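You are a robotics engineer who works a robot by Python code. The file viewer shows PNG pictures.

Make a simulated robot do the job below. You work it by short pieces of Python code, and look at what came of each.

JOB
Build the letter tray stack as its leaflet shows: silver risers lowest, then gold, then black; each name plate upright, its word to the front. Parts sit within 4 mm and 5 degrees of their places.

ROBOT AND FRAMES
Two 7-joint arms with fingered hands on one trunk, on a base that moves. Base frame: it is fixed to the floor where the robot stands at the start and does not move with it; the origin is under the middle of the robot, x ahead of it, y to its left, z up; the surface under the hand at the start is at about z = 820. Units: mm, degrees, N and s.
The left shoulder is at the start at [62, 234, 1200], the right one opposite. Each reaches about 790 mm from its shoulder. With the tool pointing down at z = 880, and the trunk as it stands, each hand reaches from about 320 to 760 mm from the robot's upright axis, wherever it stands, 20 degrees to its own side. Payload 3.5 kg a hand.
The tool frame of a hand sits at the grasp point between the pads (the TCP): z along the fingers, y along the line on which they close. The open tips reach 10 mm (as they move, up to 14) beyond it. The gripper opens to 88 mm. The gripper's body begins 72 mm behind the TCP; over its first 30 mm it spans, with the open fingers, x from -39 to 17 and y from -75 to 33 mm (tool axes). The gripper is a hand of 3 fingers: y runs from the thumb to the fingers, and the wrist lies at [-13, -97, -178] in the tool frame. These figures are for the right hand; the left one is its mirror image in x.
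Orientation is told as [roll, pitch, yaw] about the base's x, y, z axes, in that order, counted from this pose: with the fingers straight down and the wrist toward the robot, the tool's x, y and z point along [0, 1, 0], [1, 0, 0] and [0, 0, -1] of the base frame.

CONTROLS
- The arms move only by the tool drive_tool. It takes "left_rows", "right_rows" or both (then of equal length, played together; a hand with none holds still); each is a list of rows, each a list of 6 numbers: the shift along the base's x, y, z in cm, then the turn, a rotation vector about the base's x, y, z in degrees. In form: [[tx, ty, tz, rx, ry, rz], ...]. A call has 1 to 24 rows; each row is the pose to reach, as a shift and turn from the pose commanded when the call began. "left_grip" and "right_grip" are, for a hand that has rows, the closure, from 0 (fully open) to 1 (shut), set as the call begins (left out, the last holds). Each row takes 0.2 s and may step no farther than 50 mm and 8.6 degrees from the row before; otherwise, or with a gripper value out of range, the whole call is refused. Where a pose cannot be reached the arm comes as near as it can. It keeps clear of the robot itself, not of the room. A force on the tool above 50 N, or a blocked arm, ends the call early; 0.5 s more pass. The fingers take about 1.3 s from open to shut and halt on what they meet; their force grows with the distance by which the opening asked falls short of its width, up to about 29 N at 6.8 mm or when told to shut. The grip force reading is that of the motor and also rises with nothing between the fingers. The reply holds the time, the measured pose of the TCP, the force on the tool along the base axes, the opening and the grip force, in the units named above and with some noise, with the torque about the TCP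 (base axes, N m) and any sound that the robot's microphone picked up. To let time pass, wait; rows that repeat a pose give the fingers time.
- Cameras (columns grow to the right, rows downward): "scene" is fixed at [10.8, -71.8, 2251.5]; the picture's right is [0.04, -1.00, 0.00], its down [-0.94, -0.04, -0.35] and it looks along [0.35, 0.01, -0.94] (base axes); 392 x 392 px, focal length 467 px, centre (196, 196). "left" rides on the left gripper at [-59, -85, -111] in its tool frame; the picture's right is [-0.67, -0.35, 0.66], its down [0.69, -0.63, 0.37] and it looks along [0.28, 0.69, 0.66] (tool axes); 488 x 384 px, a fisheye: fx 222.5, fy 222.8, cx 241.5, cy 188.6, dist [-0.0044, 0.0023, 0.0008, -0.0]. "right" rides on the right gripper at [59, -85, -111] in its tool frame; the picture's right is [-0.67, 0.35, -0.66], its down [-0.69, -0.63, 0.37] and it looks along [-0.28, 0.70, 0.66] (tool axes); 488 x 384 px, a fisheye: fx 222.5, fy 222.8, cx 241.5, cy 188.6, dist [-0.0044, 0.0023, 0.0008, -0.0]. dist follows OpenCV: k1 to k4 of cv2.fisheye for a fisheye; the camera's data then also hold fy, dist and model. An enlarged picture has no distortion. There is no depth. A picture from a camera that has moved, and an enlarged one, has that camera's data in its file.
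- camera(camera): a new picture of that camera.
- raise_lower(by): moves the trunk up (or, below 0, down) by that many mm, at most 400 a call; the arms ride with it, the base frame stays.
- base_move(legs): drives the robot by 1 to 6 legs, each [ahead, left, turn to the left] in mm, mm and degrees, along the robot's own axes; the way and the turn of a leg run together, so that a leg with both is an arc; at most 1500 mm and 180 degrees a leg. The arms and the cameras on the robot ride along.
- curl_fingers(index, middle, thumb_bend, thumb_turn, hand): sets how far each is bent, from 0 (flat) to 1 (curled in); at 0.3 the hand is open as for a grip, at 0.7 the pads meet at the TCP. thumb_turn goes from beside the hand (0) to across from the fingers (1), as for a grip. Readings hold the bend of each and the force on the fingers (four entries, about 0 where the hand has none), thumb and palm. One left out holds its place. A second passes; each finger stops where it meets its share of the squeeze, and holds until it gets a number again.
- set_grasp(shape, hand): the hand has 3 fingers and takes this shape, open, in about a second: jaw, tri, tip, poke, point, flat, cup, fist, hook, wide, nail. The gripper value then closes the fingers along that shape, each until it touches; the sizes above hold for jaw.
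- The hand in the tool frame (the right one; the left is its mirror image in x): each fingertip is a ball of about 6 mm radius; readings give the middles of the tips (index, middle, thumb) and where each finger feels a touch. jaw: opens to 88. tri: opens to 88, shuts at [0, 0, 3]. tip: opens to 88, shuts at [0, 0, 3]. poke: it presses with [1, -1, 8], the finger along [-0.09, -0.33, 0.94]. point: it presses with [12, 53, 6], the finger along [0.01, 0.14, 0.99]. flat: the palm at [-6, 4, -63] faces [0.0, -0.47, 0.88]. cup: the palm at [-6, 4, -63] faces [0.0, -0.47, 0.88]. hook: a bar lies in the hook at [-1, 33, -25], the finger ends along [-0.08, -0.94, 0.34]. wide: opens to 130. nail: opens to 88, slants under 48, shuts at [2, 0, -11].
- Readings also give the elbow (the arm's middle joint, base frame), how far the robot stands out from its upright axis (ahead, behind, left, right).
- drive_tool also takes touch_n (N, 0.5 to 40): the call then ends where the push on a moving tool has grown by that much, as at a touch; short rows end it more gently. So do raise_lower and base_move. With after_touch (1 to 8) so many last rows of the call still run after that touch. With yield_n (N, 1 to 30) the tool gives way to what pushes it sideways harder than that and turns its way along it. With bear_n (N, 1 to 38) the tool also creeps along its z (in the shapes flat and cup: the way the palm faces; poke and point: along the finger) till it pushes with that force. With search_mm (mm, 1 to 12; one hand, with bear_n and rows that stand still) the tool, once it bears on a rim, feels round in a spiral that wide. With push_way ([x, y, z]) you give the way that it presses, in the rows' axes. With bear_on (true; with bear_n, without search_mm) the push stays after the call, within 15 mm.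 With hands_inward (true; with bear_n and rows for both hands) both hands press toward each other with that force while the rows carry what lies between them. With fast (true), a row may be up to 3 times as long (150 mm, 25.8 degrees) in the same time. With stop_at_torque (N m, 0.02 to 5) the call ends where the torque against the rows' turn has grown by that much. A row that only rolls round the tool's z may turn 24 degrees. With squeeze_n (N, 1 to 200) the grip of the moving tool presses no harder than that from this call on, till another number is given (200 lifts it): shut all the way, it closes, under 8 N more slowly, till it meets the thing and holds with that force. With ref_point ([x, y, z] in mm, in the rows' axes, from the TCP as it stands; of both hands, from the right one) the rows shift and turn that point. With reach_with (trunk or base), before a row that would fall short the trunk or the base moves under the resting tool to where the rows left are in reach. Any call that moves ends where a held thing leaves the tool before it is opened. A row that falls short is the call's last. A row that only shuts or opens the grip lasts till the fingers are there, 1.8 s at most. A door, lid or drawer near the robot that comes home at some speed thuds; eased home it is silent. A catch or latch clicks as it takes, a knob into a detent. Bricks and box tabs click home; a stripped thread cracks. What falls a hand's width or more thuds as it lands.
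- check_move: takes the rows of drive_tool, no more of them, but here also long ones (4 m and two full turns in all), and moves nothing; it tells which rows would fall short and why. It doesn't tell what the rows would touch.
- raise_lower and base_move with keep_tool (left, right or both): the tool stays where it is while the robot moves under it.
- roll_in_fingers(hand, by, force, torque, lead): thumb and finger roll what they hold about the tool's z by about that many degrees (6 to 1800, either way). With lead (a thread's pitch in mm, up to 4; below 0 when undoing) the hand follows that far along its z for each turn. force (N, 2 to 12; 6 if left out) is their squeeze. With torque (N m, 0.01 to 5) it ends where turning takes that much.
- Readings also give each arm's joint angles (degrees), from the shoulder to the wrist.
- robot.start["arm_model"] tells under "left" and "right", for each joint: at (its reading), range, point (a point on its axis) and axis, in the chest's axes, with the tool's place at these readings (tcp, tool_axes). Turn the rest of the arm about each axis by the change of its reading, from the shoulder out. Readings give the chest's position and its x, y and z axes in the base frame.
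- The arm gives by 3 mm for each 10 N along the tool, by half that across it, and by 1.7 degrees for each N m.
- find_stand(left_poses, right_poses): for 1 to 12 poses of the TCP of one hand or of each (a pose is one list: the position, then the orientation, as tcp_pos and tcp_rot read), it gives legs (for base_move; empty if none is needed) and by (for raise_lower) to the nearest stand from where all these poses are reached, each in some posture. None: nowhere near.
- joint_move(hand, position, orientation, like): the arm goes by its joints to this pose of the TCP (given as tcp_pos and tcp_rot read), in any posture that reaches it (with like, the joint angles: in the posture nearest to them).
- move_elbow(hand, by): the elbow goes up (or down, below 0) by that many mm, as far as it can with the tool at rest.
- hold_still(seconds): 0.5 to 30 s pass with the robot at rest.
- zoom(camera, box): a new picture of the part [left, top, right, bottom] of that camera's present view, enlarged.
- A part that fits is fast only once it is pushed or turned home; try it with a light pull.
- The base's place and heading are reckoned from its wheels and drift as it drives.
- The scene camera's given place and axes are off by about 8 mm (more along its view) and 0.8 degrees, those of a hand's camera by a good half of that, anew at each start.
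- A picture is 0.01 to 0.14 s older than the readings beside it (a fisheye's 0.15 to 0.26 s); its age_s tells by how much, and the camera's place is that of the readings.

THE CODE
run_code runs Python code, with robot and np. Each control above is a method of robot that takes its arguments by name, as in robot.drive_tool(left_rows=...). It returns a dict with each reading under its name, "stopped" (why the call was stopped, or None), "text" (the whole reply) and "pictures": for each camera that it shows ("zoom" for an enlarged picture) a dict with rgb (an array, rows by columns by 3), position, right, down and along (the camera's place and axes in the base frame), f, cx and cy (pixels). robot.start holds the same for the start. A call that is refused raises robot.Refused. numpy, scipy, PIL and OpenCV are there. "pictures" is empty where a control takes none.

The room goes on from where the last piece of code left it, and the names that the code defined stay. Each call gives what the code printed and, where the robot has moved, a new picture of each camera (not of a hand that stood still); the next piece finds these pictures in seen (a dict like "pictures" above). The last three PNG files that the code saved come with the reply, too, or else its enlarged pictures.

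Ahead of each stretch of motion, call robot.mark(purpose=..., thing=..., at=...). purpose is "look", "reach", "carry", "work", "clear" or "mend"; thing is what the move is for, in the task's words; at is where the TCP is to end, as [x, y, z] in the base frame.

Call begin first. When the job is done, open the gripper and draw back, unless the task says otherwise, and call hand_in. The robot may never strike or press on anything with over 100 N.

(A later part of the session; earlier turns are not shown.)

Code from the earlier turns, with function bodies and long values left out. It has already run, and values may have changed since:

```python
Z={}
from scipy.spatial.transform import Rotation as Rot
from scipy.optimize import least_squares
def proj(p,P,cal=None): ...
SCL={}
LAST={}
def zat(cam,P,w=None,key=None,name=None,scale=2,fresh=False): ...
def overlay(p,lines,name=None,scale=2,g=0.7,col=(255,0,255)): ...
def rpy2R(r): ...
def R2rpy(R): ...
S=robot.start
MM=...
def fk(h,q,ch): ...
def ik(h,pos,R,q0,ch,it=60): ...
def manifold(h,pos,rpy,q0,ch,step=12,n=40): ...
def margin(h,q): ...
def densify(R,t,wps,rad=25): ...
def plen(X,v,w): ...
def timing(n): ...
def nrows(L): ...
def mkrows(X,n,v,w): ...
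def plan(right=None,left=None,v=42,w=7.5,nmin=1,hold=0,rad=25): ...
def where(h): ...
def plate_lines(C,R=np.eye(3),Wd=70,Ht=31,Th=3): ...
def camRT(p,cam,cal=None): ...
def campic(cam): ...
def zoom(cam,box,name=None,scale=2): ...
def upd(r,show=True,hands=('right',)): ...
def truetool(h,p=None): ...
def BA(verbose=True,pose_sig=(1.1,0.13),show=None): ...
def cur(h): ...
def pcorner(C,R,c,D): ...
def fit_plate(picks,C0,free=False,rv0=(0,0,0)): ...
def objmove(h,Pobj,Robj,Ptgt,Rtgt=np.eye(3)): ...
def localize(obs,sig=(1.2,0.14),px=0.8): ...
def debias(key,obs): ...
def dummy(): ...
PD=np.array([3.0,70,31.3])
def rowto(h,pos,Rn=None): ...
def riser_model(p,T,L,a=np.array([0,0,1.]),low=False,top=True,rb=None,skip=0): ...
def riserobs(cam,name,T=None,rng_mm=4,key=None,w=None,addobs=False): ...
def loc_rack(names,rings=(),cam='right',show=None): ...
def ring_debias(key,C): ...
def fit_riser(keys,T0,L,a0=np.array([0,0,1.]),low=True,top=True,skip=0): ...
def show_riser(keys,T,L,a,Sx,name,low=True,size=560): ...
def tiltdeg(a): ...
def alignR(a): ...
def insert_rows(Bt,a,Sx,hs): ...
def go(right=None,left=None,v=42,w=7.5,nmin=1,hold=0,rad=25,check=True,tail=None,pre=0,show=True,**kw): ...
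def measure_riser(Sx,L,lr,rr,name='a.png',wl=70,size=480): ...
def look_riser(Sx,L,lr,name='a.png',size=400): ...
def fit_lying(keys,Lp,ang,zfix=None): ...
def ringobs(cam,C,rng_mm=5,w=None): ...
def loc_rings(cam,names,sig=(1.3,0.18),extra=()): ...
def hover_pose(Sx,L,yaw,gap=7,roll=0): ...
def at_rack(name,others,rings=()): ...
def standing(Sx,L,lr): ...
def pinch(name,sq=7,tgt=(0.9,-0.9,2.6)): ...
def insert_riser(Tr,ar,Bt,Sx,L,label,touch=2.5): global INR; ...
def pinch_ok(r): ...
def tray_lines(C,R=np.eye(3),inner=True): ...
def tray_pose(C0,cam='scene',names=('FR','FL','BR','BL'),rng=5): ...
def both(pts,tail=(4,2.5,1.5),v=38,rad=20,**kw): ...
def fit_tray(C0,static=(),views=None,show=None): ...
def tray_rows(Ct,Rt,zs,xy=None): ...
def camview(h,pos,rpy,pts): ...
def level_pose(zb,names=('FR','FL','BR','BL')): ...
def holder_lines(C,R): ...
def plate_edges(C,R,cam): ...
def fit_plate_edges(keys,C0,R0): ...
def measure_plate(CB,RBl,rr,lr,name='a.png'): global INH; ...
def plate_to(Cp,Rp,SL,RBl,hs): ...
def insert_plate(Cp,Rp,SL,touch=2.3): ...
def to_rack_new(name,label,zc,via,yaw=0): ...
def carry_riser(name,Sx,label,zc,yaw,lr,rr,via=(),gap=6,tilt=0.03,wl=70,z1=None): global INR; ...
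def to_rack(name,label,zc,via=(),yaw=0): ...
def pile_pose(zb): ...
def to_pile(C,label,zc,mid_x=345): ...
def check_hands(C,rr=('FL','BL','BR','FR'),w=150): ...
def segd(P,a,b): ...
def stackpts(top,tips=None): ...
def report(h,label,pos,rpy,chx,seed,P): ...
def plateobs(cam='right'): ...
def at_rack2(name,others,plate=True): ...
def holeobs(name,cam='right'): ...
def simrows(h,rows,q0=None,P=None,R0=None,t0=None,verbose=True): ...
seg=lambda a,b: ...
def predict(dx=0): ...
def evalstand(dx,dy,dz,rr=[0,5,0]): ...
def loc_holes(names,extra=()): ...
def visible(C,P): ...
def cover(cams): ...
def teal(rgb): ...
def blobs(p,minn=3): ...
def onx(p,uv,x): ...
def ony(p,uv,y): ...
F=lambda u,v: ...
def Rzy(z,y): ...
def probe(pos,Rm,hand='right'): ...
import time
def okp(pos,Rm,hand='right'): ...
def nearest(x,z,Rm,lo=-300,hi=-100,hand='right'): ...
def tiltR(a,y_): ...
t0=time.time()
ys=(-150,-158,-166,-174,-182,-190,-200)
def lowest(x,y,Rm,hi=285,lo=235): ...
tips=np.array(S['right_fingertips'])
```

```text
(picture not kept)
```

```python
ch=(np.array(S['chest axes']).T,np.array(S['chest position'])); print(ch[1],S['trunk travel left (down, up)'])
def chest_at(z):
    p=np.radians(2.43+0.046*(1260.6-z)); return (Rot.from_rotvec([0,p,0]).as_matrix(),np.array([-58.2+0.25*(1260.6-z),2,z]))
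Rg=Rot.from_rotvec([0,0,np.radians(15)]).as_matrix()@tiltR(48,[-1,0,0]); print(R2rpy(Rg))
rng=np.random.default_rng(0); m=MM['right']
for cz in (962,926):
    chx=chest_at(cz); out=[]
    for k in range(60):
        q,e=ik('right',np.array([-48,-162,260.]),Rg,rng.uniform(m['lo'],m['hi']),chx,it=80)
        if e<0.5: out.append((margin('right',q).min(),q,fk('right',q,chx)[2][3]))
    out.sort(key=lambda x:-x[0]); print(cz,len(out))
    for mg,q,el in out[:8]: print('  ',round(mg),np.round(q),np.round(el))
print(S['right_joint angles'])
for tl_,rp in (([520,330,1090],[0,-25,-62]),([480,330,1150],[0,-25,-62])):
    q=np.array(S['left_joint angles'],float); q,e=ik('left',np.array(tl_,float),rpy2R(rp),q,ch,it=100)
    for cz in (1200,1100,1000,926):
        q,e=ik('left',np.array(tl_,float),rpy2R(rp),q,chest_at(cz),it=100); print('left',cz,np.round(q),round(e),np.round(fk('left',q,chest_at(cz))[2][3]))
dummy()
```

```text
[ -60.3   -1.5 1261.3] [-336.0, 119.0]
[ -48.    0. -165.]
962 30
   43 [ 20.  25. -95.  45. -78.  55. -53.] [  85. -331.  666.]
   43 [  23.   24. -101.   45.  -71.   53.  -54.] [  94. -328.  666.]
   43 [   9.   22.  -62.   45. -116.   71.  -55.] [  33. -325.  664.]
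   41 [  24.   24. -106.   45.  -65.   51.  -55.] [ 101. -326.  666.]
   31 [   4.   19.  -47.   45. -133.   79.  -60.] [  12. -312.  663.]
   31 [  28.   22. -116.   45.  -50.   47.  -59.] [ 116. -318.  667.]
   19 [  25.   24. -108.   45.  145.  -50.  150.] [ 104. -324.  666.]
   18 [  22.   24. -101.   45.  137.  -53.  154.] [  93. -329.  666.]
926 42
   57 [ 16.  34. -84.  65. -99.  57. -39.] [  71. -379.  648.]
   57 [  15.   34.  -82.   65. -100.   58.  -39.] [  68. -379.  648.]
   57 [  14.   34.  -79.   65. -104.   60.  -40.] [  60. -378.  648.]
   57 [  13.   34.  -78.   65. -105.   61.  -40.] [  57. -378.  648.]
   45 [  26.   34. -102.   65.  -78.   45.  -40.] [ 114. -373.  649.]
   42 [   5.   31.  -61.   64. -122.   73.  -45.] [  18. -368.  647.]
   39 [  28.   33. -108.   65.  -71.   42.  -41.] [ 126. -368.  649.]
   38 [  29.   33. -109.   65.  -68.   41.  -42.] [ 130. -366.  649.]
[-9.5, 51.2, 33.8, 46.1, 135.2, -105.7, -71.6]
left 1200 [ 47.  63. -14.  74. 140. -86. -30.] 0 [ 180.  480. 1126.]
left 1100 [ 58.  72. -13.  78. 147. -91. -18.] 0 [ 201.  495. 1076.]
left 1000 [  77.   78.  -16.   74.  154. -101.   -6.] 0 [ 232.  491. 1029.]
left 926 [  96.   79.  -21.   67.  158. -112.    4.] 0 [262. 475. 997.]
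left 1200 [ 45.  71. -11.  84. 145. -85. -22.] 0 [ 152.  505. 1156.]
left 1100 [ 60.  80. -11.  83. 153. -93. -11.] 0 [ 178.  509. 1109.]
left 1000 [  84.   83.  -18.   75.  160. -106.    3.] 0 [ 218.  495. 1062.]
left 926 [ 109.   81.  -25.   64.  164. -121.   15.] 0 [ 253.  469. 1033.]
at 406 s; pictures: _.png
```

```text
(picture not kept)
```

```python
P0=np.array([-20,-290,670.])
qg=ik('right',np.array([-48,-162,260.]),Rg,[9,22,-62,45,64,-71,125],chest_at(951),it=100)[0]; print('grasp',np.round(qg))
q=qg
for cz,P_ in ((951,[-35,-220,300]),(951,P0-[0,0,310]),(1050,P0-[0,0,211]),(1150,P0-[0,0,111]),(1261,P0)):
    q,e=ik('right',np.array(P_,float),Rg,q,chest_at(cz) if cz<1261 else ch,it=100); print(cz,np.round(q),round(e,1),np.round(fk('right',q,chest_at(cz))[2][3]))
qA=q; q0=np.array(S['right_joint angles'])
for f in np.linspace(0,1,11):
    p,Rr,pts,_=fk('right',q0+f*(qA-q0),ch); print(round(f,1),'tcp',np.round(p),'cam',np.round(p+Rr@[59,-85,-111]),'wrist',np.round(pts[5]),'elb',np.round(pts[3]))
dummy()
```

```text
grasp [  1.  20. -44.  51.  89. -82. 169.]
951 [  4.  39. -60.  68. 105. -76. 172.] 0.0 [  21. -404.  692.]
951 [  7.  57. -67.  83. 115. -72. 170.] 0.0 [  44. -474.  754.]
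1050 [  6.  56. -68.  81. 117. -75. 171.] 0.0 [  32. -470.  852.]
1150 [  6.  55. -70.  78. 120. -78. 172.] 0.0 [  21. -466.  950.]
1261 [  8.  53. -75.  75. 124. -79. 172.] 0.0 [  17. -459. 1060.]
0.0 tcp [ 179. -629.  855.] cam [  56. -654.  940.] wrist [  79. -728. 1001.] elb [ -49. -485. 1085.]
0.1 tcp [ 187. -580.  834.] cam [  92. -613.  948.] wrist [ 119. -701.  982.] elb [ -39. -483. 1081.]
0.2 tcp [ 191. -532.  817.] cam [ 133. -573.  951.] wrist [ 152. -669.  961.] elb [ -30. -480. 1077.]
0.3 tcp [ 192. -484.  800.] cam [ 176. -534.  943.] wrist [ 178. -633.  938.] elb [ -21. -477. 1074.]
0.4 tcp [ 188. -438.  783.] cam [ 214. -496.  920.] wrist [ 196. -593.  913.] elb [ -14. -474. 1070.]
0.5 tcp [ 177. -395.  763.] cam [ 240. -460.  885.] wrist [ 203. -552.  889.] elb [  -7. -472. 1067.]
0.6 tcp [ 158. -357.  741.] cam [ 249. -429.  840.] wrist [ 201. -512.  865.] elb [  -1. -469. 1064.]
0.7 tcp [ 129. -326.  717.] cam [ 237. -403.  791.] wrist [ 190. -473.  844.] elb [   4. -467. 1062.]
0.8 tcp [  89. -303.  696.] cam [ 204. -387.  747.] wrist [ 169. -438.  824.] elb [   8. -465. 1061.]
0.9 tcp [  39. -291.  679.] cam [ 155. -382.  715.] wrist [ 141. -408.  809.] elb [  12. -464. 1060.]
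1.0 tcp [ -20. -290.  670.] cam [  94. -386.  700.] wrist [ 106. -384.  798.] elb [  15. -463. 1060.]
at 406 s; pictures: _.png
```

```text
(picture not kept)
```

```python
def boxd(p,lo,hi): return np.linalg.norm(np.maximum(0,np.maximum(np.array(lo)-p,p-np.array(hi))))
OBS={'table':([255,-630,0],[900,500,865]),'cab':([-700,-1400,0],[-40,-812,1600]),'stack':([312,-197,800],[640,73,1180])}
def armclear(h,q,chx):
    p,Rr,pts,_=fk(h,q,chx); sx=1 if h=='right' else -1
    sph=[(p,15),(p+Rr@[0,50,-10],15),(p+Rr@[0,-50,-10],15),(p+Rr@[0,0,-70],45),(p+Rr@[0,-50,-120],50),(p+Rr@[59*sx,-85,-111],28),(pts[5],50),(pts[3],52),((pts[3]+pts[5])/2,55),((pts[1]+pts[3])/2,55)]
    return {k:int(min(boxd(c,*b)-r for c,r in sph)) for k,b in OBS.items()}
def jpath(h,qa,qb,chx,show=False):
    cl=[]
    for f in np.linspace(0,1,21):
        q=qa+f*(qb-qa); c=armclear(h,q,chx); cl.append(c)
        if show and round(f*20)%2==0: p,Rr,pts,_=fk(h,q,chx); print(round(f,1),np.round(p),'wrist',np.round(pts[5]),c)
    return {k:min(c[k] for c in cl) for k in OBS}
for seed_ in ([20,25,-95,45,-78,55,-53],[9,22,-62,45,-116,71,-55],[4,19,-47,45,-133,79,-60],[22,24,-101,45,137,-53,154]):
    q=ik('right',np.array([-48,-162,260.]),Rg,seed_,chest_at(951),it=100)[0]; qg=q.copy()
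    for cz,P_ in ((951,[-35,-220,300]),(951,P0-[0,0,310]),(1050,P0-[0,0,211]),(1150,P0-[0,0,111]),(1261,P0)):
        q,e=ik('right',np.array(P_,float),Rg,q,chest_at(cz) if cz<1261 else ch,it=100)
    print(np.round(qg),np.round(q),round(e,1),jpath('right',q0,q,ch))
    if seed_[0]==9: qB=q.copy()
jpath('right',q0,qB,ch,True); dummy()
```

```text
[ 21.  28. -96.  52. -80.  53. -48.] [  23.   53. -101.   75.  -77.   64.  -53.] 0.0 {'table': -50, 'cab': 96, 'stack': 141}
[   8.   25.  -63.   52. -117.   71.  -51.] [   2.   51.  -64.   75. -111.   87.  -55.] 0.0 {'table': -45, 'cab': 96, 'stack': 167}
[   2.   21.  -47.   52. -134.   80.  -57.] [  -6.   46.  -48.   75. -127.   99.  -60.] 0.0 {'table': -45, 'cab': 96, 'stack': 174}
[  24.   28. -103.   52.  135.  -49.  156.] [  26.   53. -108.   75.  142.  -60.  158.] 0.0 {'table': -46, 'cab': 96, 'stack': 127}
0.0 [ 179. -629.  855.] wrist [  79. -728. 1001.] {'table': 28, 'cab': 96, 'stack': 332}
0.1 [ 167. -651.  794.] wrist [ 113. -703.  983.] {'table': 31, 'cab': 137, 'stack': 328}
0.2 [ 164. -690.  761.] wrist [ 142. -674.  962.] {'table': 35, 'cab': 178, 'stack': 324}
0.3 [ 190. -723.  755.] wrist [ 164. -640.  939.] {'table': 22, 'cab': 196, 'stack': 321}
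0.4 [ 247. -721.  764.] wrist [ 180. -604.  915.] {'table': -12, 'cab': 215, 'stack': 317}
0.5 [ 314. -664.  768.] wrist [ 187. -565.  891.] {'table': -45, 'cab': 253, 'stack': 315}
0.6 [ 351. -555.  753.] wrist [ 187. -525.  868.] {'table': -45, 'cab': 284, 'stack': 280}
0.7 [ 327. -426.  722.] wrist [ 178. -486.  846.] {'table': -45, 'cab': 296, 'stack': 196}
0.8 [ 236. -320.  688.] wrist [ 161. -449.  827.] {'table': -15, 'cab': 299, 'stack': 167}
0.9 [ 106. -273.  668.] wrist [ 137. -414.  811.] {'table': 68, 'cab': 301, 'stack': 202}
1.0 [ -20. -290.  670.] wrist [ 106. -384.  799.] {'table': 99, 'cab': 303, 'stack': 228}
at 406 s; pictures: _.png
```

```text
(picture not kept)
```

```python
def bodyclear(h,q,chx):
    p,Rr,pts,_=fk(h,q,chx); sx=1 if h=='right' else -1
    sph=[(p,15),(p+Rr@[0,0,-70],45),(p+Rr@[59*sx,-85,-111],28),(pts[5],50)]
    return int(min(boxd(c,[-230,-175,0],[150,180,1500])-r for c,r in sph))
res=[]
for P0_ in ([-20,-290,670],[-70,-300,680],[-110,-320,680]):
  for seed_ in ([20,25,-95,45,-78,55,-53],[9,22,-62,45,-116,71,-55],[2,21,-47,52,-134,80,-57],[-4,15,-30,52,-152,90,-62]):
    P0_=np.array(P0_,float); q=ik('right',np.array([-48,-162,260.]),Rg,seed_,chest_at(951),it=100)[0]
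    for cz,P_ in ((951,P0_-[0,0,310]),(1100,P0_-[0,0,161]),(1261,P0_)): q,e=ik('right',P_,Rg,q,chest_at(cz) if cz<1261 else ch,it=100)
    if e>0.5: continue
    d=jpath('right',q0,q,ch); o=[min(d.values())]
    for P1,rp1 in (([40,-520,720],[0,-10,20]),([-20,-500,690],[0,0,0])):
        q1=q0.copy()
        for f in np.linspace(0.1,1,10): q1,e1=ik('right',np.array([179,-629,855])*(1-f)+f*np.array(P1),rpy2R(np.array([0,-15,40])*(1-f)+f*np.array(rp1)),q1,ch)
        o.append((round(e1),min(jpath('right',q0,q1,ch).values()),min(jpath('right',q1,q,ch).values()),min(bodyclear('right',q1+f*(q-q1),ch) for f in np.linspace(0,1,15))))
    print(P0_,np.round(q),o)
dummy()
```

```text
[ -20. -290.  670.] [  23.   53. -101.   75.  -77.   64.  -53.] [-50, (0, 28, -45, -3), (0, 28, -45, -32)]
[ -20. -290.  670.] [   2.   51.  -65.   75. -111.   87.  -55.] [-45, (0, 28, -38, 30), (0, 28, -23, 10)]
[ -20. -290.  670.] [  -6.   46.  -48.   75. -127.   99.  -60.] [-45, (0, 28, -20, 43), (0, 28, -15, 24)]
[ -20. -290.  670.] [ -12.   39.  -33.   74. -146.  112.  -69.] [-45, (0, 28, -15, 54), (0, 28, -15, 37)]
[ -70. -300.  680.] [  18.   58. -102.   81.  -78.   58.  -51.] [-48, (0, 28, -38, 11), (0, 28, -27, -25)]
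[ -70. -300.  680.] [  -5.   55.  -64.   81. -111.   82.  -53.] [-45, (0, 28, -15, 46), (0, 28, -15, 25)]
[ -70. -300.  680.] [ -13.   50.  -47.   80. -127.   95.  -59.] [-37, (0, 28, -15, 59), (0, 28, -15, 40)]
[ -70. -300.  680.] [ -20.   42.  -31.   80. -145.  109.  -68.] [-18, (0, 28, -10, 69), (0, 28, 3, 52)]
[-110. -320.  680.] [  14.   59. -102.   80.  -78.   55.  -55.] [-45, (0, 28, -15, 35), (0, 28, -15, -5)]
[-110. -320.  680.] [  -9.   57.  -63.   80. -110.   78.  -57.] [-26, (0, 28, -15, 71), (0, 28, -4, 49)]
[-110. -320.  680.] [ -18.   51.  -46.   80. -126.   91.  -62.] [-15, (0, 28, 1, 84), (0, 28, 12, 64)]
[-110. -320.  680.] [ -25.   43.  -29.   79. -144.  105.  -71.] [-15, (0, 28, 20, 93), (0, 28, 32, 76)]
at 406 s; pictures: _.png
```

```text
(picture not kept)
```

```python
for cz in (951,926):
  for yw in (0,18):
    for a in (35,48,60):
        Rm=Rot.from_rotvec([0,0,np.radians(yw)]).as_matrix()@tiltR(a,[-1,0,0])
        sols=manifold('right',np.array([-48,-162,260.]),R2rpy(Rm),[24,28,-103,52,135,-49,156],chest_at(cz),step=8,n=14)
        if not sols: print(cz,yw,a,'none'); continue
        b=max(sols,key=lambda q:margin('right',q).min()); print(cz,yw,a,np.round(b),'margin',round(margin('right',b).min()),'q3 range',round(min(s[2] for s in sols)),round(max(s[2] for s in sols)),np.round(fk('right',b,chest_at(cz))[2][3]))
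dummy()
```

```text
951 0 35 [  32.   29. -122.   64.  151.  -21.  156.] margin 13 q3 range -127 -109 [ 135. -349.  670.]
951 0 48 [ 17.  30. -93.  51. 143. -47. 148.] margin 21 q3 range -107 -18 [  69. -361.  665.]
951 0 60 [ 11.  19. -67.  25. 139. -77. 137.] margin 23 q3 range -89 -4 [  43. -307.  647.]
951 18 35 [  42.   19. -139.   63.  149.  -22.  164.] margin 8 q3 range -143 -133 [ 180. -297.  668.]
951 18 48 [  29.   25. -114.   52.  144.  -46.  152.] margin 20 q3 range -127 -28 [ 126. -331.  661.]
951 18 60 [ 18.  19. -83.  29. 136. -75. 143.] margin 27 q3 range -110 -14 [  75. -301.  646.]
926 0 35 [  36.   32. -126.   74.  149.  -14.  158.] margin 14 q3 range -129 -120 [ 161. -361.  655.]
926 0 48 [  21.   36. -101.   64.  144.  -39.  149.] margin 20 q3 range -112 -23 [  92. -387.  654.]
926 0 60 [  9.  30. -72.  48. 137. -68. 144.] margin 27 q3 range -97 -11 [  35. -363.  642.]
926 18 35 [  47.   20. -142.   74.  145.  -14.  167.] margin 5 q3 range -147 -141 [ 209. -299.  653.]
926 18 48 [  35.   29. -121.   64.  144.  -37.  154.] margin 18 q3 range -132 -88 [ 158. -348.  648.]
926 18 60 [ 21.  29. -93.  50. 137. -65. 148.] margin 24 q3 range -117 -20 [  94. -351.  636.]
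at 406 s; pictures: _.png
```

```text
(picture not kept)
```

```python
Rg=Rot.from_rotvec([0,0,np.radians(12)]).as_matrix()@tiltR(52,[-1,0,0])
def simpath(h,rows,q0,chx,show=True):
    q=np.array(q0,float); p0,Rr,_,_=fk(h,q,chx); prev=np.zeros(6); Rp_=np.eye(3); pp=np.zeros(3)
    for row in rows:
        row=np.array(row); Rn=Rot.from_rotvec(np.radians(row[3:])).as_matrix(); dv=Rot.from_matrix(Rn@Rp_.T).as_rotvec()
        for f in (0.33,0.67,1): q,e=ik(h,p0+pp+(row[:3]*10-pp)*f,Rot.from_rotvec(dv*f).as_matrix()@Rp_@Rr,q,chx)
        Rp_=Rn; pp=row[:3]*10; p,_,pts,_=fk(h,q,chx)
        if show: print(np.round(p),np.round(q),round(e,1),armclear(h,q,chx),bodyclear(h,q,chx))
    return q
P0=np.array([-45,-310,690.])
wr1=[([70,-540,760],[0,-8,-15],60),([0,-450,720],[-15,0,-80])]
rows1=plan(wr1,None,40,8.3)['right_rows']; print(len(rows1),robot.check_move(right_rows=rows1)['text'][:150]); q1=simpath('right',rows1,q0,ch)
for seed_ in ([26,53,-108,75,142,-60,158],[15,50,-85,75,135,-70,160]):
    qA,e=ik('right',P0,Rg,seed_,ch,it=100); print(np.round(qA),e,jpath('right',q1,qA,ch),min(bodyclear('right',q1+f*(qA-q1),ch) for f in np.linspace(0,1,15)),'direct',jpath('right',q0,qA,ch))
dummy()
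```

```text
17 every row is in reach
right fingertips at the last pose, as now bent (base frame): [[9.0, -473.0, 714.0], [-5.0, -476.0, 719.0], [-5.0, -422.0, 716.0]
[ 170. -622.  848.] [-14.  48.  35.  53. 133. -99. -70.] 0.0 {'table': 32, 'cab': 94, 'stack': 341} 411
[ 154. -609.  835.] [-21.  42.  38.  64. 127. -89. -67.] 0.0 {'table': 44, 'cab': 100, 'stack': 355} 396
[ 138. -596.  822.] [-26.  37.  39.  72. 121. -80. -64.] 0.0 {'table': 57, 'cab': 117, 'stack': 365} 374
[ 123. -583.  809.] [-30.  31.  39.  79. 114. -72. -60.] 0.0 {'table': 71, 'cab': 140, 'stack': 373} 345
[ 107. -571.  796.] [-33.  26.  39.  85. 107. -64. -56.] 0.0 {'table': 86, 'cab': 168, 'stack': 379} 317
[  92. -558.  784.] [-35.  20.  39.  90.  99. -56. -51.] 0.0 {'table': 100, 'cab': 198, 'stack': 383} 290
[  79. -546.  774.] [-37.  15.  38.  94.  88. -50. -44.] 0.0 {'table': 113, 'cab': 227, 'stack': 378} 265
[  68. -535.  766.] [-38.  10.  38.  98.  76. -46. -35.] 0.0 {'table': 126, 'cab': 253, 'stack': 372} 242
[  58. -524.  759.] [-37.   3.  40. 102.  64. -45. -26.] 0.0 {'table': 138, 'cab': 263, 'stack': 356} 221
[  48. -513.  753.] [-35.  -4.  43. 105.  52. -46. -18.] 0.0 {'table': 150, 'cab': 272, 'stack': 340} 203
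[  39. -502.  747.] [-32. -12.  47. 108.  41. -47. -12.] 0.0 {'table': 163, 'cab': 281, 'stack': 324} 188
[  31. -492.  742.] [-28. -18.  51. 110.  30. -48.  -6.] 0.0 {'table': 173, 'cab': 287, 'stack': 308} 175
[  23. -481.  738.] [-25. -23.  53. 111.  19. -47.   3.] 0.0 {'table': 178, 'cab': 289, 'stack': 294} 164
[  15. -471.  733.] [-28. -23.  46. 111.   4. -48.  22.] 0.0 {'table': 177, 'cab': 292, 'stack': 281} 148
[   7. -460.  729.] [-30. -23.  42. 111.  -8. -52.  40.] 0.0 {'table': 168, 'cab': 296, 'stack': 270} 134
[   1. -453.  725.] [-30. -23.  39. 110. -13. -57.  50.] 0.0 {'table': 162, 'cab': 300, 'stack': 263} 126
[  -2. -449.  724.] [-30. -23.  38. 110. -16. -59.  55.] 0.0 {'table': 159, 'cab': 302, 'stack': 260} 122
[  22.   58. -105.   77.  146.  -62.  151.] 0.003167130240656417 {'table': -50, 'cab': 299, 'stack': -26} -45 direct {'table': -45, 'cab': 96, 'stack': 159}
[ 11.  59. -87.  77. 136. -72. 159.] 0.007096450648437289 {'table': -45, 'cab': 284, 'stack': 11} -45 direct {'table': -23, 'cab': 96, 'stack': 195}
at 406 s; pictures: scene, _.png
```

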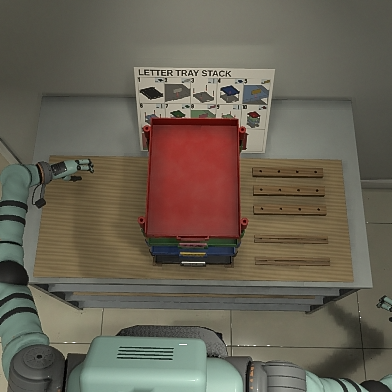

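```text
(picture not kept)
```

```python
res=[]
for P0_ in ([-80,-320,690],[-120,-330,690],[-160,-330,690],[-120,-380,700],[-160,-380,700],[-200,-340,700]):
  for a,yw in ((52,12),(40,25),(52,30)):
    Rm=Rot.from_rotvec([0,0,np.radians(yw)]).as_matrix()@tiltR(a,[-1,0,0])
    sols=manifold('right',np.array(P0_,float),R2rpy(Rm),[11,59,-87,77,136,-72,159],ch,step=14,n=5)
    for q in sols:
        if margin('right',q).min()<6: continue
        c=jpath('right',q0,q,ch); res.append((min(c.values()),P0_,a,yw,np.round(q),c))
res.sort(key=lambda x:-x[0])
for x in res[:14]: print(x)
dummy()
```

```text
(28, [-160, -330, 690], 52, 12, array([-23.,  54., -48.,  77., 113., -86., 161.]), {'table': 28, 'cab': 96, 'stack': 315})
(28, [-160, -330, 690], 52, 12, array([-27.,  50., -38.,  77., 109., -93., 163.]), {'table': 28, 'cab': 96, 'stack': 327})
(28, [-120, -380, 700], 52, 12, array([-19.,  57., -45.,  72., 120., -94., 159.]), {'table': 28, 'cab': 96, 'stack': 326})
(28, [-120, -380, 700], 52, 12, array([ -23.,   53.,  -35.,   72.,  116., -101.,  162.]), {'table': 28, 'cab': 96, 'stack': 332})
(28, [-120, -380, 700], 52, 30, array([ -18.,   54.,  -42.,   78.,  106., -105.,  165.]), {'table': 28, 'cab': 96, 'stack': 300})
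(28, [-160, -380, 700], 52, 12, array([-23.,  57., -45.,  72., 117., -89., 154.]), {'table': 28, 'cab': 96, 'stack': 332})
(28, [-160, -380, 700], 52, 12, array([-27.,  53., -35.,  72., 113., -96., 157.]), {'table': 28, 'cab': 96, 'stack': 332})
(28, [-160, -380, 700], 52, 30, array([-18.,  58., -52.,  79., 105., -92., 160.]), {'table': 28, 'cab': 96, 'stack': 304})
(28, [-160, -380, 700], 52, 30, array([-23.,  54., -42.,  79., 102., -99., 162.]), {'table': 28, 'cab': 96, 'stack': 317})
(28, [-200, -340, 700], 52, 12, array([-23.,  59., -57.,  78., 115., -75., 153.]), {'table': 28, 'cab': 96, 'stack': 321})
(28, [-200, -340, 700], 52, 12, array([-28.,  56., -47.,  78., 111., -82., 156.]), {'table': 28, 'cab': 96, 'stack': 332})
(28, [-200, -340, 700], 52, 12, array([-32.,  52., -38.,  78., 107., -89., 158.]), {'table': 28, 'cab': 96, 'stack': 332})
(28, [-200, -340, 700], 52, 30, array([-22.,  56., -56.,  84.,  98., -86., 164.]), {'table': 28, 'cab': 96, 'stack': 297})
(28, [-200, -340, 700], 52, 30, array([-27.,  53., -46.,  84.,  96., -93., 165.]), {'table': 28, 'cab': 96, 'stack': 313})
at 406 s; pictures: _.png
```

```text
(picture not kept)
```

```python
P0=np.array([-120,-380,700.]); qA,e=ik('right',P0,Rg,[-19,57,-45,72,120,-94,159],ch,it=100); print(np.round(qA),e)
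jpath('right',q0,qA,ch,True); print([bodyclear('right',q0+f*(qA-q0),ch) for f in np.linspace(0,1,11)])
def camuv(P,Rm,t):
    d=(np.array(P)-(t+Rm@[59,-85,-111]))@Rm; x,y,z=d@[-.67,.35,-.66],d@[-.69,-.63,.37],d@[-.28,.70,.66]; r=np.hypot(x,y); th=np.arctan2(r,z)
    return np.round([241.5+222.5*th*x/r,188.6+222.8*th*y/r]),round(np.linalg.norm(d))
for dz in (0,-150,-310): print(dz,camuv([-48,-163,245],Rg,P0+[0,0,dz]))
print(camuv([-48,-163,245],Rg,np.array([-60,-230,310.])))
q=qA
for cz in (1200,1100,1000,951):
    q,e=ik('right',P0+[0,0,cz-1261],Rg,q,chest_at(cz),it=100); print(cz,np.round(q),round(e),np.round(fk('right',q,chest_at(cz))[2][3]))
dummy()
```

```text
[-19.  57. -45.  72. 120. -94. 159.] 0.014433664538125834
0.0 [ 179. -629.  855.] wrist [  79. -728. 1001.] {'table': 28, 'cab': 96, 'stack': 332}
0.1 [ 163. -596.  836.] wrist [  95. -712.  988.] {'table': 32, 'cab': 117, 'stack': 333}
0.2 [ 145. -564.  820.] wrist [ 107. -693.  972.] {'table': 44, 'cab': 138, 'stack': 334}
0.3 [ 127. -533.  805.] wrist [ 114. -672.  953.] {'table': 53, 'cab': 158, 'stack': 336}
0.4 [ 108. -503.  790.] wrist [ 116. -649.  931.] {'table': 70, 'cab': 175, 'stack': 337}
0.5 [  86. -475.  773.] wrist [ 112. -623.  909.] {'table': 82, 'cab': 192, 'stack': 339}
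0.6 [  60. -450.  754.] wrist [ 102. -597.  887.] {'table': 77, 'cab': 207, 'stack': 330}
0.7 [  27. -427.  735.] wrist [  85. -570.  866.] {'table': 93, 'cab': 222, 'stack': 326}
0.8 [ -15. -408.  717.] wrist [  63. -543.  847.] {'table': 128, 'cab': 238, 'stack': 338}
0.9 [ -64. -392.  705.] wrist [  35. -516.  831.] {'table': 169, 'cab': 255, 'stack': 350}
1.0 [-120. -380.  700.] wrist [   2. -489.  819.] {'table': 202, 'cab': 273, 'stack': 353}
[420, 400, 373, 342, 313, 285, 259, 236, 217, 201, 189]
0 (array([ 13., 235.]), 576)
-150 (array([ 43., 271.]), 459)
-310 (array([101., 326.]), 363)
(array([154., 263.]), 214)
1200 [-19.  57. -43.  72. 119. -92. 157.] 0 [ -88. -476. 1031.]
1100 [-19.  57. -41.  73. 117. -89. 154.] 0 [ -75. -476.  935.]
1000 [-19.  56. -40.  73. 116. -87. 152.] 0 [ -63. -475.  838.]
951 [-19.  56. -39.  73. 115. -85. 150.] 0 [ -56. -474.  790.]
at 406 s; pictures: _.png
```

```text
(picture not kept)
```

```python
robot.mark(purpose='mend',thing='teal POST name plate',at=[-48,-163,260])
r=go(left=[([520,330,1090],None)],v=42,show=False)
r=upd(robot.joint_move(hand='right',position=P0.tolist(),orientation=[float(x) for x in R2rpy(Rg)],like=[float(x) for x in qA]))
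campic('right'); PLc=np.array([-48,-163,245.])
q=zat('right',PLc,w=50,key='v1',scale=1); a=overlay(q,[[PLc]],None,1.6,g=0.5); a.save('a.png')
```

```text
t 411.4 stopped: None
  right [-120.1, -379.8, 700.4] [-52.0, -0.2, -167.9] F [0.0, -0.4, 0.2] T [-0.01, 0.0, 0.01] w 39.3 g 0.1 
     q [-18.1, 58.0, -47.2, 72.7, 120.7, -92.1, 158.4] elb [-93.1, -483.6, 1092.9] ff [0.1, 0.0, 0.0, 0.0, 0.0, 0.0] tips [[5.1, 25.3, 3.8], [-10.5, 26.1, 2.1], [-0.2, -27.5, 3.0]]
at 411 s; pictures: scene, right, left, a.png
```

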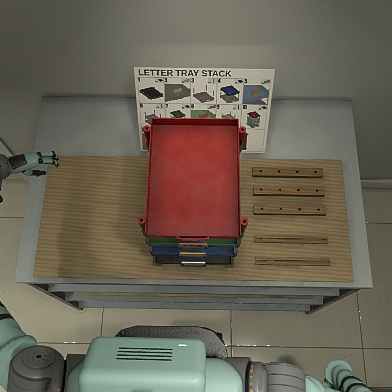

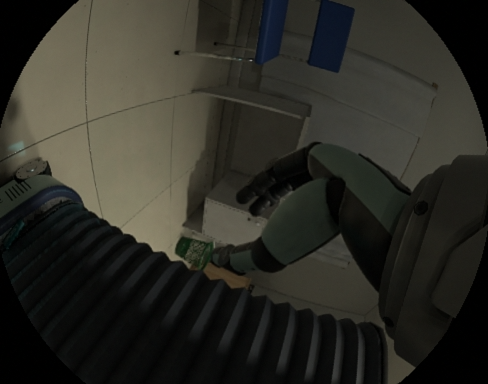

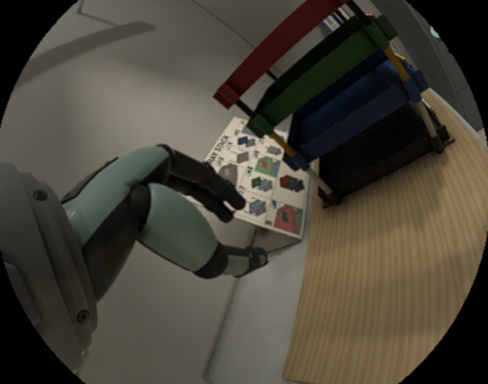

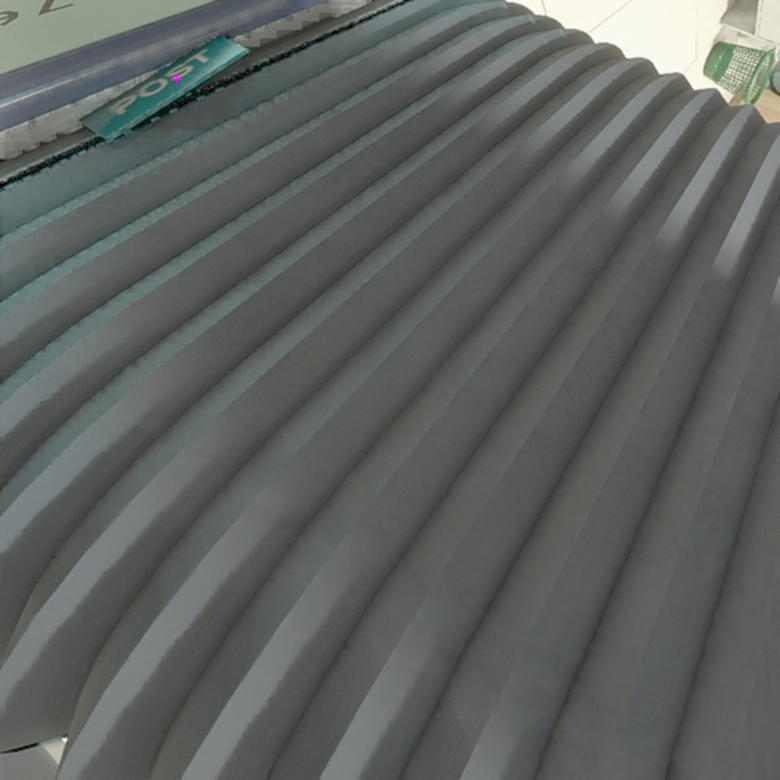

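```python
u,v=proj(LAST['right'],PLc); print(u,v)
q=zoom('right',[0,v-20,40,v+20],None,1); Z['v2']=q; SCL['v2']=1
overlay(q,[],'a.png',2.4,g=0.5)
print({k:v for k,v in q.items() if k!='rgb'})
print(PD)
```

```text
13.904091953328674 232.71522796754928
{'position': array([ -10.8, -482.2,  721.8]), 'right': array([-0.32, -0.17,  0.93]), 'down': array([0.47, 0.83, 0.31]), 'along': array([-0.83,  0.53, -0.18]), 'f': 245.1, 'cx': 525.6, 'cy': -37.9, 'age_s': 0.206, 'cam': 'right', 'stop': ('right', 126)}
[ 3.  70.  31.3]
at 411 s; pictures: a.png
```

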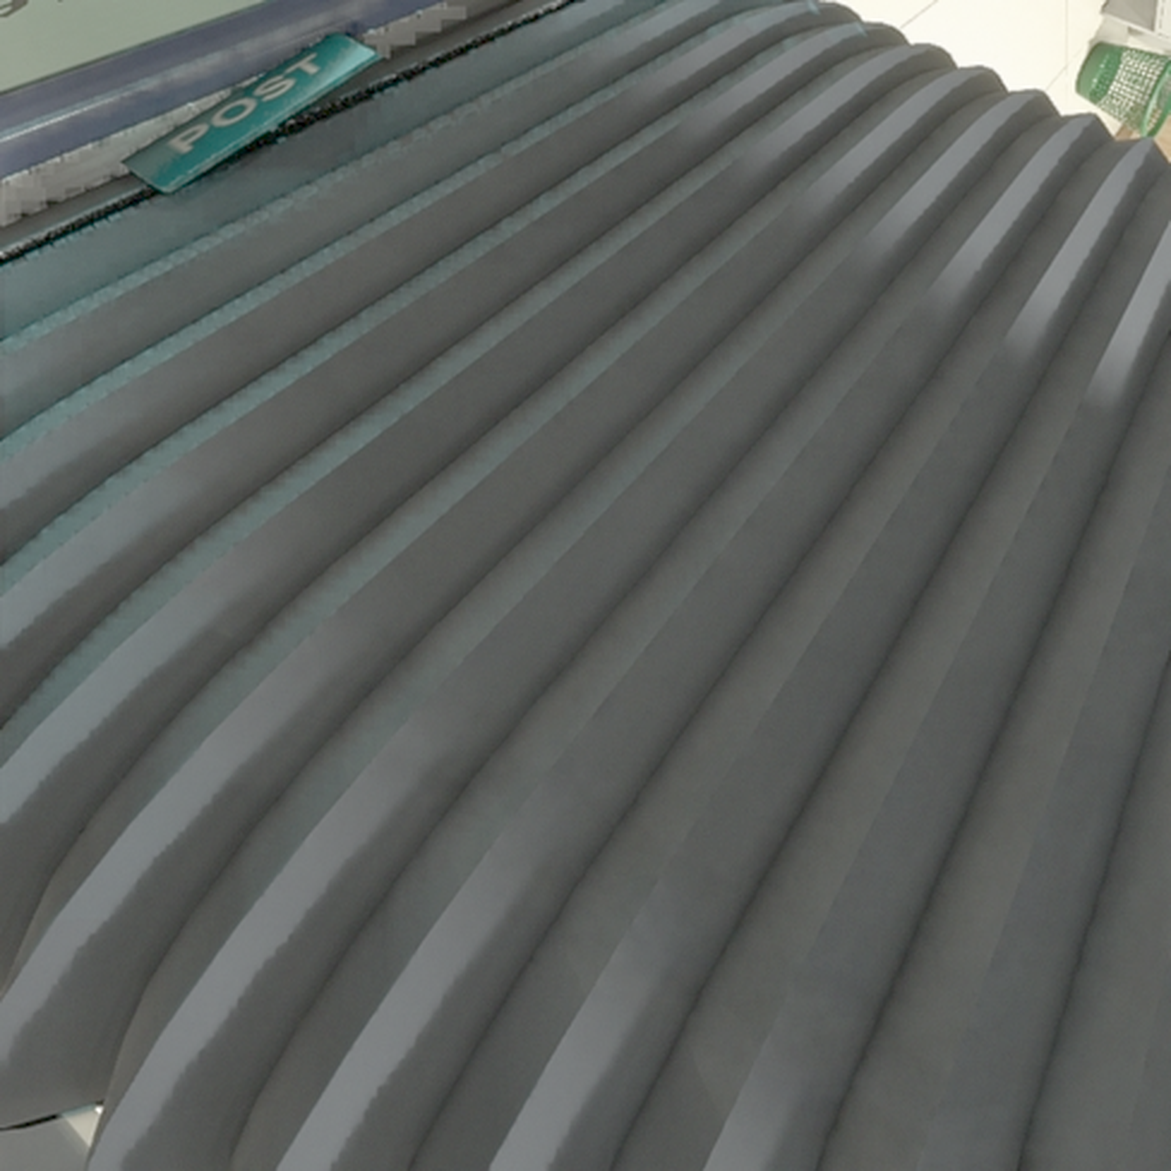

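```python
pts2={'TP':(122,163),'BP':(164,193),'TT':(341,33),'BT':(379,56)}
obs=[('v2',c,np.array(pts2[k])/2.4) for k,c in (('TP',(-1,1,0)),('BP',(1,1,1)),('TT',(-1,-1,0)),('BT',(1,-1,1)))]
obs+=[('f4',(1,1,1),np.array([1013-780,351])/1.6),('f4',(-1,1,0),np.array([1019-780,421])/1.6)]
def fitcorners(obs,C0,R0):
    def un(x): return C0+x[:3],Rot.from_rotvec(np.radians(x[3:6])).as_matrix()@R0
    def f(x):
        C,Rm=un(x); return np.concatenate([proj(Z[k],pcorner(C,Rm,c,PD))-uv for k,c,uv in obs])
    s=least_squares(f,np.zeros(6)); return (*un(s.x),s.fun)
# plate frame: x = into the back face, y = toward the P end, z = true up
for lean in (0,-50,-100):
    R0=Rot.from_rotvec([np.radians(lean),0,0]).as_matrix()@np.column_stack([[0,1,0],[1,0,0],[0,0,-1]])
    Cq,Rq,res=fitcorners(obs,np.array([-48,-163,228.]),R0)
    print(lean,np.round(res,1)); print('  up',Rq[:,2],'long',Rq[:,1],'front',-Rq[:,0]); print('  ',[np.round(pcorner(Cq,Rq,c,PD),1).tolist() for c in ((0,1,0),(0,-1,0),(0,1,1),(0,-1,1))])
uv=proj(LAST['right'],np.array([pcorner(Cq,Rq,c,PD) for c in ((0,1,0),(0,-1,0),(0,1,1),(0,-1,1))])); print(uv)
q=zoom('right',[2,222,26,246],None,1); Z['v3']=q; SCL['v3']=1; overlay(q,[],'a.png',2,g=0.5)
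```

```text
0 [ 1.2 -1.9  1.4 -1.6  0.8 -3.2  1.9 -3.   1.9 -0.1  1.3 -0.5]
  up [-0.05  0.08 -1.  ] long [ 0.95  0.31 -0.02] front [ 0.31 -0.95 -0.09]
   [[-11.8, -171.5, 256.6], [-78.3, -193.5, 258.0], [-10.4, -174.0, 287.8], [-76.8, -195.9, 289.1]]
-50 [-2.2 -1.1  4.4 -2.6  1.6 -3.7 -0.3 -0.4  2.6  0.5 -0.2 -1.4]
  up [ 0.12 -0.97  0.22] long [0.97 0.16 0.19] front [-0.22  0.19  0.96]
   [[-9.3, -188.3, 276.7], [-77.0, -199.5, 263.2], [-12.9, -158.0, 269.9], [-80.7, -169.2, 256.3]]
-100 [-2.2 -1.1  4.4 -2.6  1.6 -3.7 -0.3 -0.4  2.6  0.5 -0.2 -1.4]
  up [ 0.12 -0.97  0.22] long [0.97 0.16 0.19] front [-0.22  0.19  0.96]
   [[-9.3, -188.3, 276.7], [-77.0, -199.5, 263.2], [-12.9, -158.0, 269.9], [-80.7, -169.2, 256.3]]
[[  0.94 241.03]
 [ 19.79 216.15]
 [  7.53 248.9 ]
 [ 24.99 224.77]]
at 411 s; pictures: a.png
```

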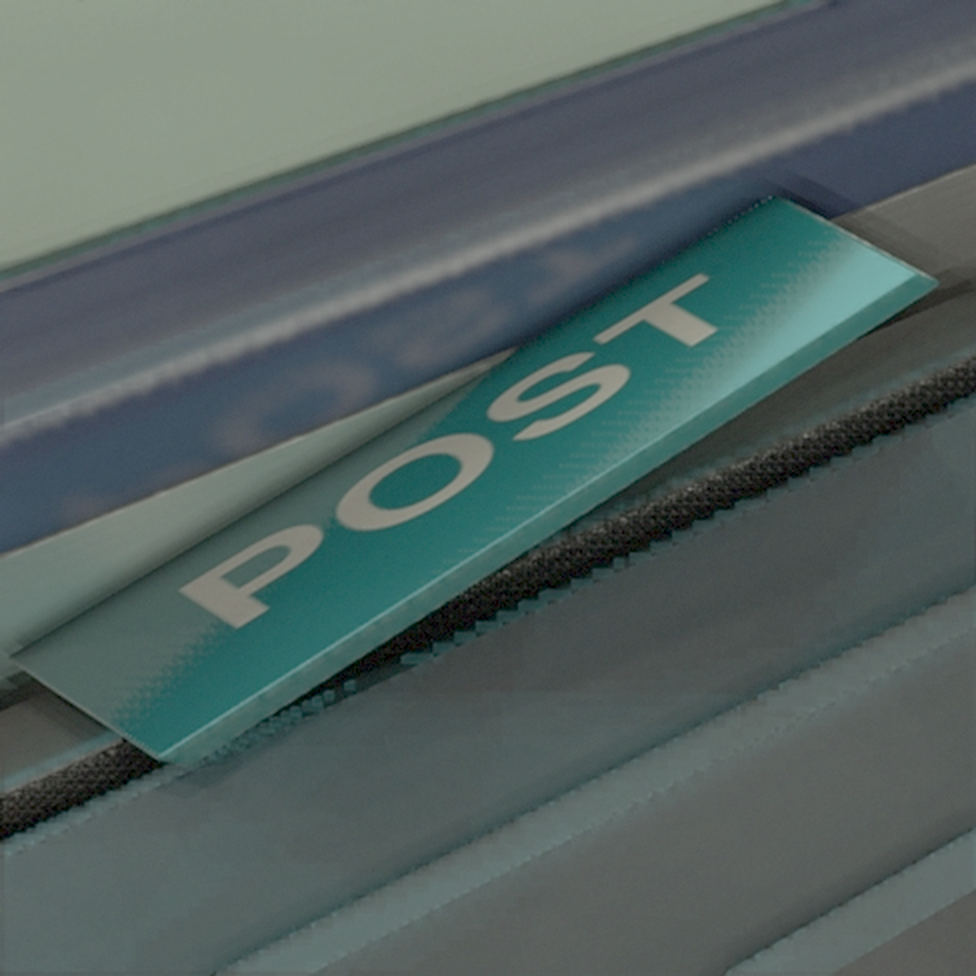

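```python
o3=[('v3',c,np.array(p)/2) for c,p in (((-1,1,0),(8,660)),((-1,1,1),(163,757)),((-1,-1,0),(777,197)),((-1,-1,1),(925,275)),((1,1,1),(178,765)),((1,-1,1),(938,284)))]
R0=np.column_stack([[0,1,0],[1,0,0],[0,0,-1]]).astype(float)
for ob in (o3,o3+obs[4:]):
    Cq,Rq,res=fitcorners(ob,np.array([-48,-163,228.]),R0)
    print(np.round(res,1)); print('  up',Rq[:,2],'long',Rq[:,1]); print('  ',[np.round(pcorner(Cq,Rq,c,PD),1).tolist() for c in ((0,1,0),(0,-1,0),(0,1,1),(0,-1,1))])
def fitvert(obs,C0,yaw0):
    def un(x): return C0+x[:3],Rot.from_rotvec([0,0,np.radians(yaw0+x[3])]).as_matrix()@R0
    s=least_squares(lambda x:np.concatenate([proj(Z[k],pcorner(*un(x),c,PD))-uv for k,c,uv in obs]),np.zeros(4)); return (*un(s.x),s.fun,yaw0+s.x[3])
for ob in (o3,o3+obs[4:]):
    Cq,Rq,res,yw=fitvert(ob,np.array([-48,-163,228.]),18); print('vertical',Cq,yw,np.round(res,1))
dummy()
```

```text
[-0.9 -0.8 -3.8  0.2  0.8  1.  -2.5 -0.5  4.7  0.1  1.8  0.1]
  up [ 0.    0.01 -1.  ] long [0.96 0.28 0.01]
   [[-10.4, -162.1, 242.8], [-77.6, -181.7, 242.4], [-10.4, -162.5, 274.1], [-77.7, -182.1, 273.7]]
[ 1.7 -3.3 -3.6  0.2  2.8 -2.9 -1.9 -2.4  5.4 -0.2  2.7 -1.9  7.  -1.8  9.6  1.4]
  up [-0.01  0.   -1.  ] long [ 0.96  0.3  -0.01]
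   [[-10.9, -164.5, 245.8], [-77.7, -185.2, 246.6], [-10.5, -164.7, 277.1], [-77.3, -185.4, 277.9]]
vertical [ -44.03 -172.1   242.53] 16.37055747422754 [-1.4 -1.7 -3.5  0.5  0.4  0.4 -2.4  0.1  5.   0.3  1.9  0.6]
vertical [ -44.16 -174.21  245.09] 16.713130264102166 [-0.5 -2.9 -2.2 -0.5  1.3 -2.3 -1.1 -2.5  6.5 -0.7  3.4 -2.   6.6 -1.8 10.8  1.8]
at 411 s; pictures: _.png
```

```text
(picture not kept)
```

```python
CPL,RPL,_,ywp=fitvert(o3,np.array([-48,-163,228.]),18)
r=upd(robot.raise_lower(by=-170,keep_tool='left'),hands=('right','left'))
print(S['chest position'],S['chest axes'],S['stands out'],S['trunk travel left (down, up)'])
def plate_box(C,Rm):
    c=lambda *a:pcorner(C,Rm,a,PD); seg=lambda a,b:np.linspace(a,b,8)
    return [seg(c(s,1,0),c(s,-1,0)) for s in (1,-1)]+[seg(c(s,1,1),c(s,-1,1)) for s in (1,-1)]+[seg(c(s,e,0),c(s,e,1)) for s in (1,-1) for e in (1,-1)]
campic('right'); q=zat('right',CPL+[0,0,16],w=44,key='v4',scale=1); overlay(q,plate_box(CPL,RPL),'a.png',1.6,g=0.5)
```

```text
t 414.6 stopped: None
  right [-119.8, -379.3, 529.4] [-52.0, -0.1, -167.9] F [0.7, 0.5, 0.7] T [-0.04, 0.0, 0.0] w 39.3 g 0.1 
     q [-9.8, 65.0, -60.7, 77.7, 124.4, -73.6, 148.2] elb [-28.1, -500.8, 937.2] ff [0.1, 0.0, 0.1, 0.0, 0.1, 0.0] tips [[5.1, 25.3, 3.8], [-10.5, 26.1, 2.1], [-0.2, -27.5, 3.0]]
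  left [522.3, 331.7, 1089.3] [-0.2, -25.4, -62.1] F [0.7, 0.7, 0.6] T [-0.01, 0.01, -0.01] w 32.6 g 0.0 
     q [60.1, 75.9, -11.5, 78.9, 150.1, -92.0, -16.6] elb [202.1, 496.5, 1071.6] ff [0.1, 0.1, 0.0, 0.0, 0.0, 0.0] tips [[-5.1, 23.0, 4.1], [10.1, 21.6, 3.3], [0.5, -23.1, 2.0]]
[-5.9, 1.1, 1084.0] [[0.9752, -0.0005, -0.2213], [0.0005, 1.0, 0.0], [0.2213, -0.0002, 0.9752]] [599.0, 246.0, 566.0, 570.0] [-166.0, 289.0]
at 415 s; pictures: scene, right, a.png
```

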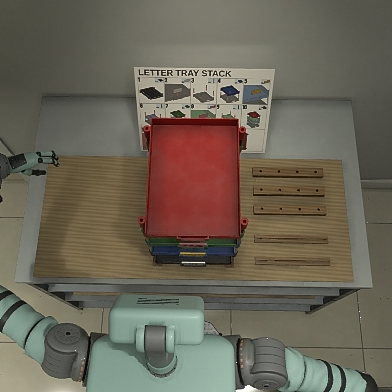

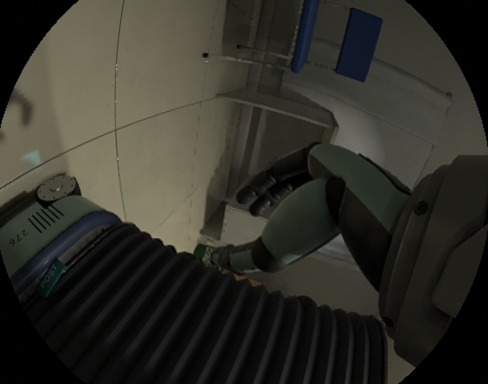

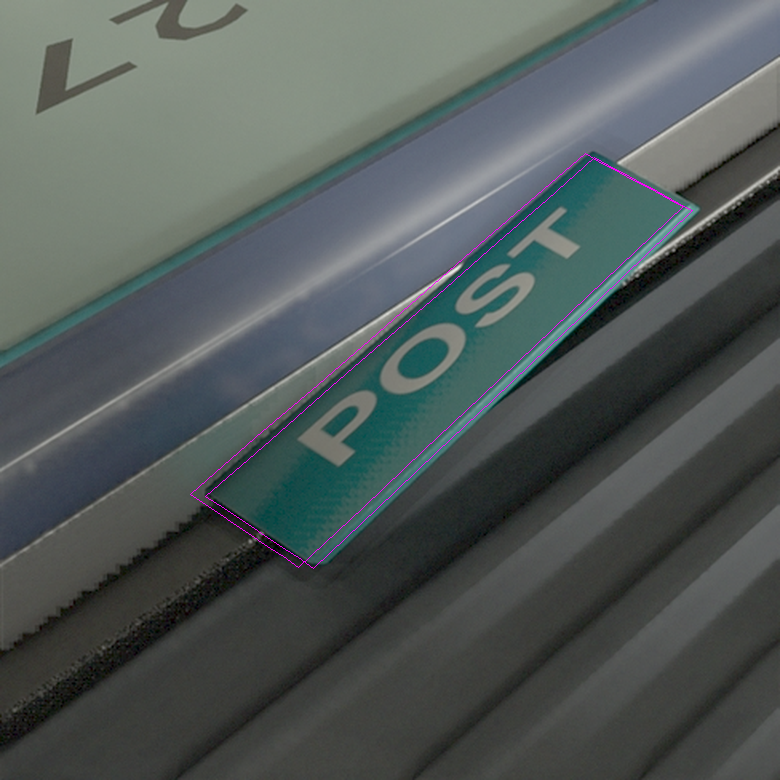

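```python
def chest_at(z):
    p=np.radians(12.8+0.0595*(1084-z)); return (Rot.from_rotvec([0,p,0]).as_matrix(),np.array([-5.9+0.3*(1084-z),1.5,z]))
def graspR(a,yw): return Rot.from_rotvec([0,0,np.radians(yw)]).as_matrix()@tiltR(a,[-1,0,0])
for cz in (975,945,915):
    for a in (45,55,65):
        sols=manifold('right',np.array([-44,-173,262.]),R2rpy(graspR(a,16.5)),[24,28,-103,52,135,-49,156],chest_at(cz),step=8,n=14)
        if not sols: print(cz,a,'none'); continue
        b=max(sols,key=lambda q:margin('right',q).min()); print(cz,a,np.round(b),'margin',round(margin('right',b).min()),np.round(fk('right',b,chest_at(cz))[2][3]),[(int(s[2]),int(margin('right',s).min())) for s in sols[::3]])
q=np.array(S['left_joint angles'],float); Rl,tl=cur('left')
for cz in (1000,945,915):
    q,e=ik('left',tl,Rl,q,chest_at(cz),it=100); print('left',cz,np.round(q),round(e),np.round(fk('left',q,chest_at(cz))[2][3]),armclear('left',q,chest_at(cz)))
dummy()
```

```text
975 45 [  27.   23. -107.   43.  140.  -49.  153.] margin 19 [ 110. -322.  675.] [(-125, 1), (-111, 18), (-97, 14), (-81, 10), (-64, 7), (-47, 6), (-29, 7)]
975 55 [ 21.  11. -91.  11. 148. -74. 136.] margin 9 [  79. -258.  661.] [(-86, 9), (-90, 9), (-97, 9), (-84, 9), (-97, 9), (-85, 9), (-92, 9), (-95, 9), (-83, 9), (-96, 9)]
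975 65 none
945 45 [  36.   29. -120.   61.  144.  -35.  153.] margin 19 [ 156. -346.  660.] [(-130, 2), (-120, 18), (-107, 9), (-92, 2)]
945 55 [ 25.  29. -98.  49. 139. -58. 147.] margin 25 [ 107. -349.  652.] [(-116, 3), (-102, 19), (-87, 20), (-70, 15), (-54, 12), (-37, 11), (-19, 12)]
945 65 [ 20.  19. -78.  24. 139. -81. 137.] margin 22 [  83. -300.  636.] [(-100, 3), (-84, 19), (-67, 22), (-49, 22), (-32, 21), (-14, 21)]
915 45 [  43.   33. -127.   73.  143.  -26.  155.] margin 17 [ 192. -358.  643.] [(-134, 3), (-126, 17), (-116, 5)]
915 55 [  31.   36. -106.   64.  139.  -47.  150.] margin 22 [ 139. -380.  639.] [(-122, 4), (-110, 19), (-96, 16), (-80, 10), (-64, 6), (-48, 3), (-31, 2)]
915 65 [ 21.  32. -83.  51. 136. -71. 145.] margin 27 [  90. -366.  627.] [(-108, 4), (-93, 19), (-77, 24), (-61, 19), (-44, 16), (-27, 14)]
left 1000 [  77.   81.  -14.   77.  156. -100.   -6.] 0 [ 234.  497. 1027.] {'table': 111, 'cab': 1141, 'stack': 206}
left 945 [  93.   83.  -18.   72.  159. -108.    3.] 0 [ 258.  487. 1001.] {'table': 77, 'cab': 1139, 'stack': 206}
left 915 [ 102.   83.  -21.   68.  161. -114.    8.] 0 [273. 478. 988.] {'table': 53, 'cab': 1136, 'stack': 206}
at 415 s; pictures: _.png
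```

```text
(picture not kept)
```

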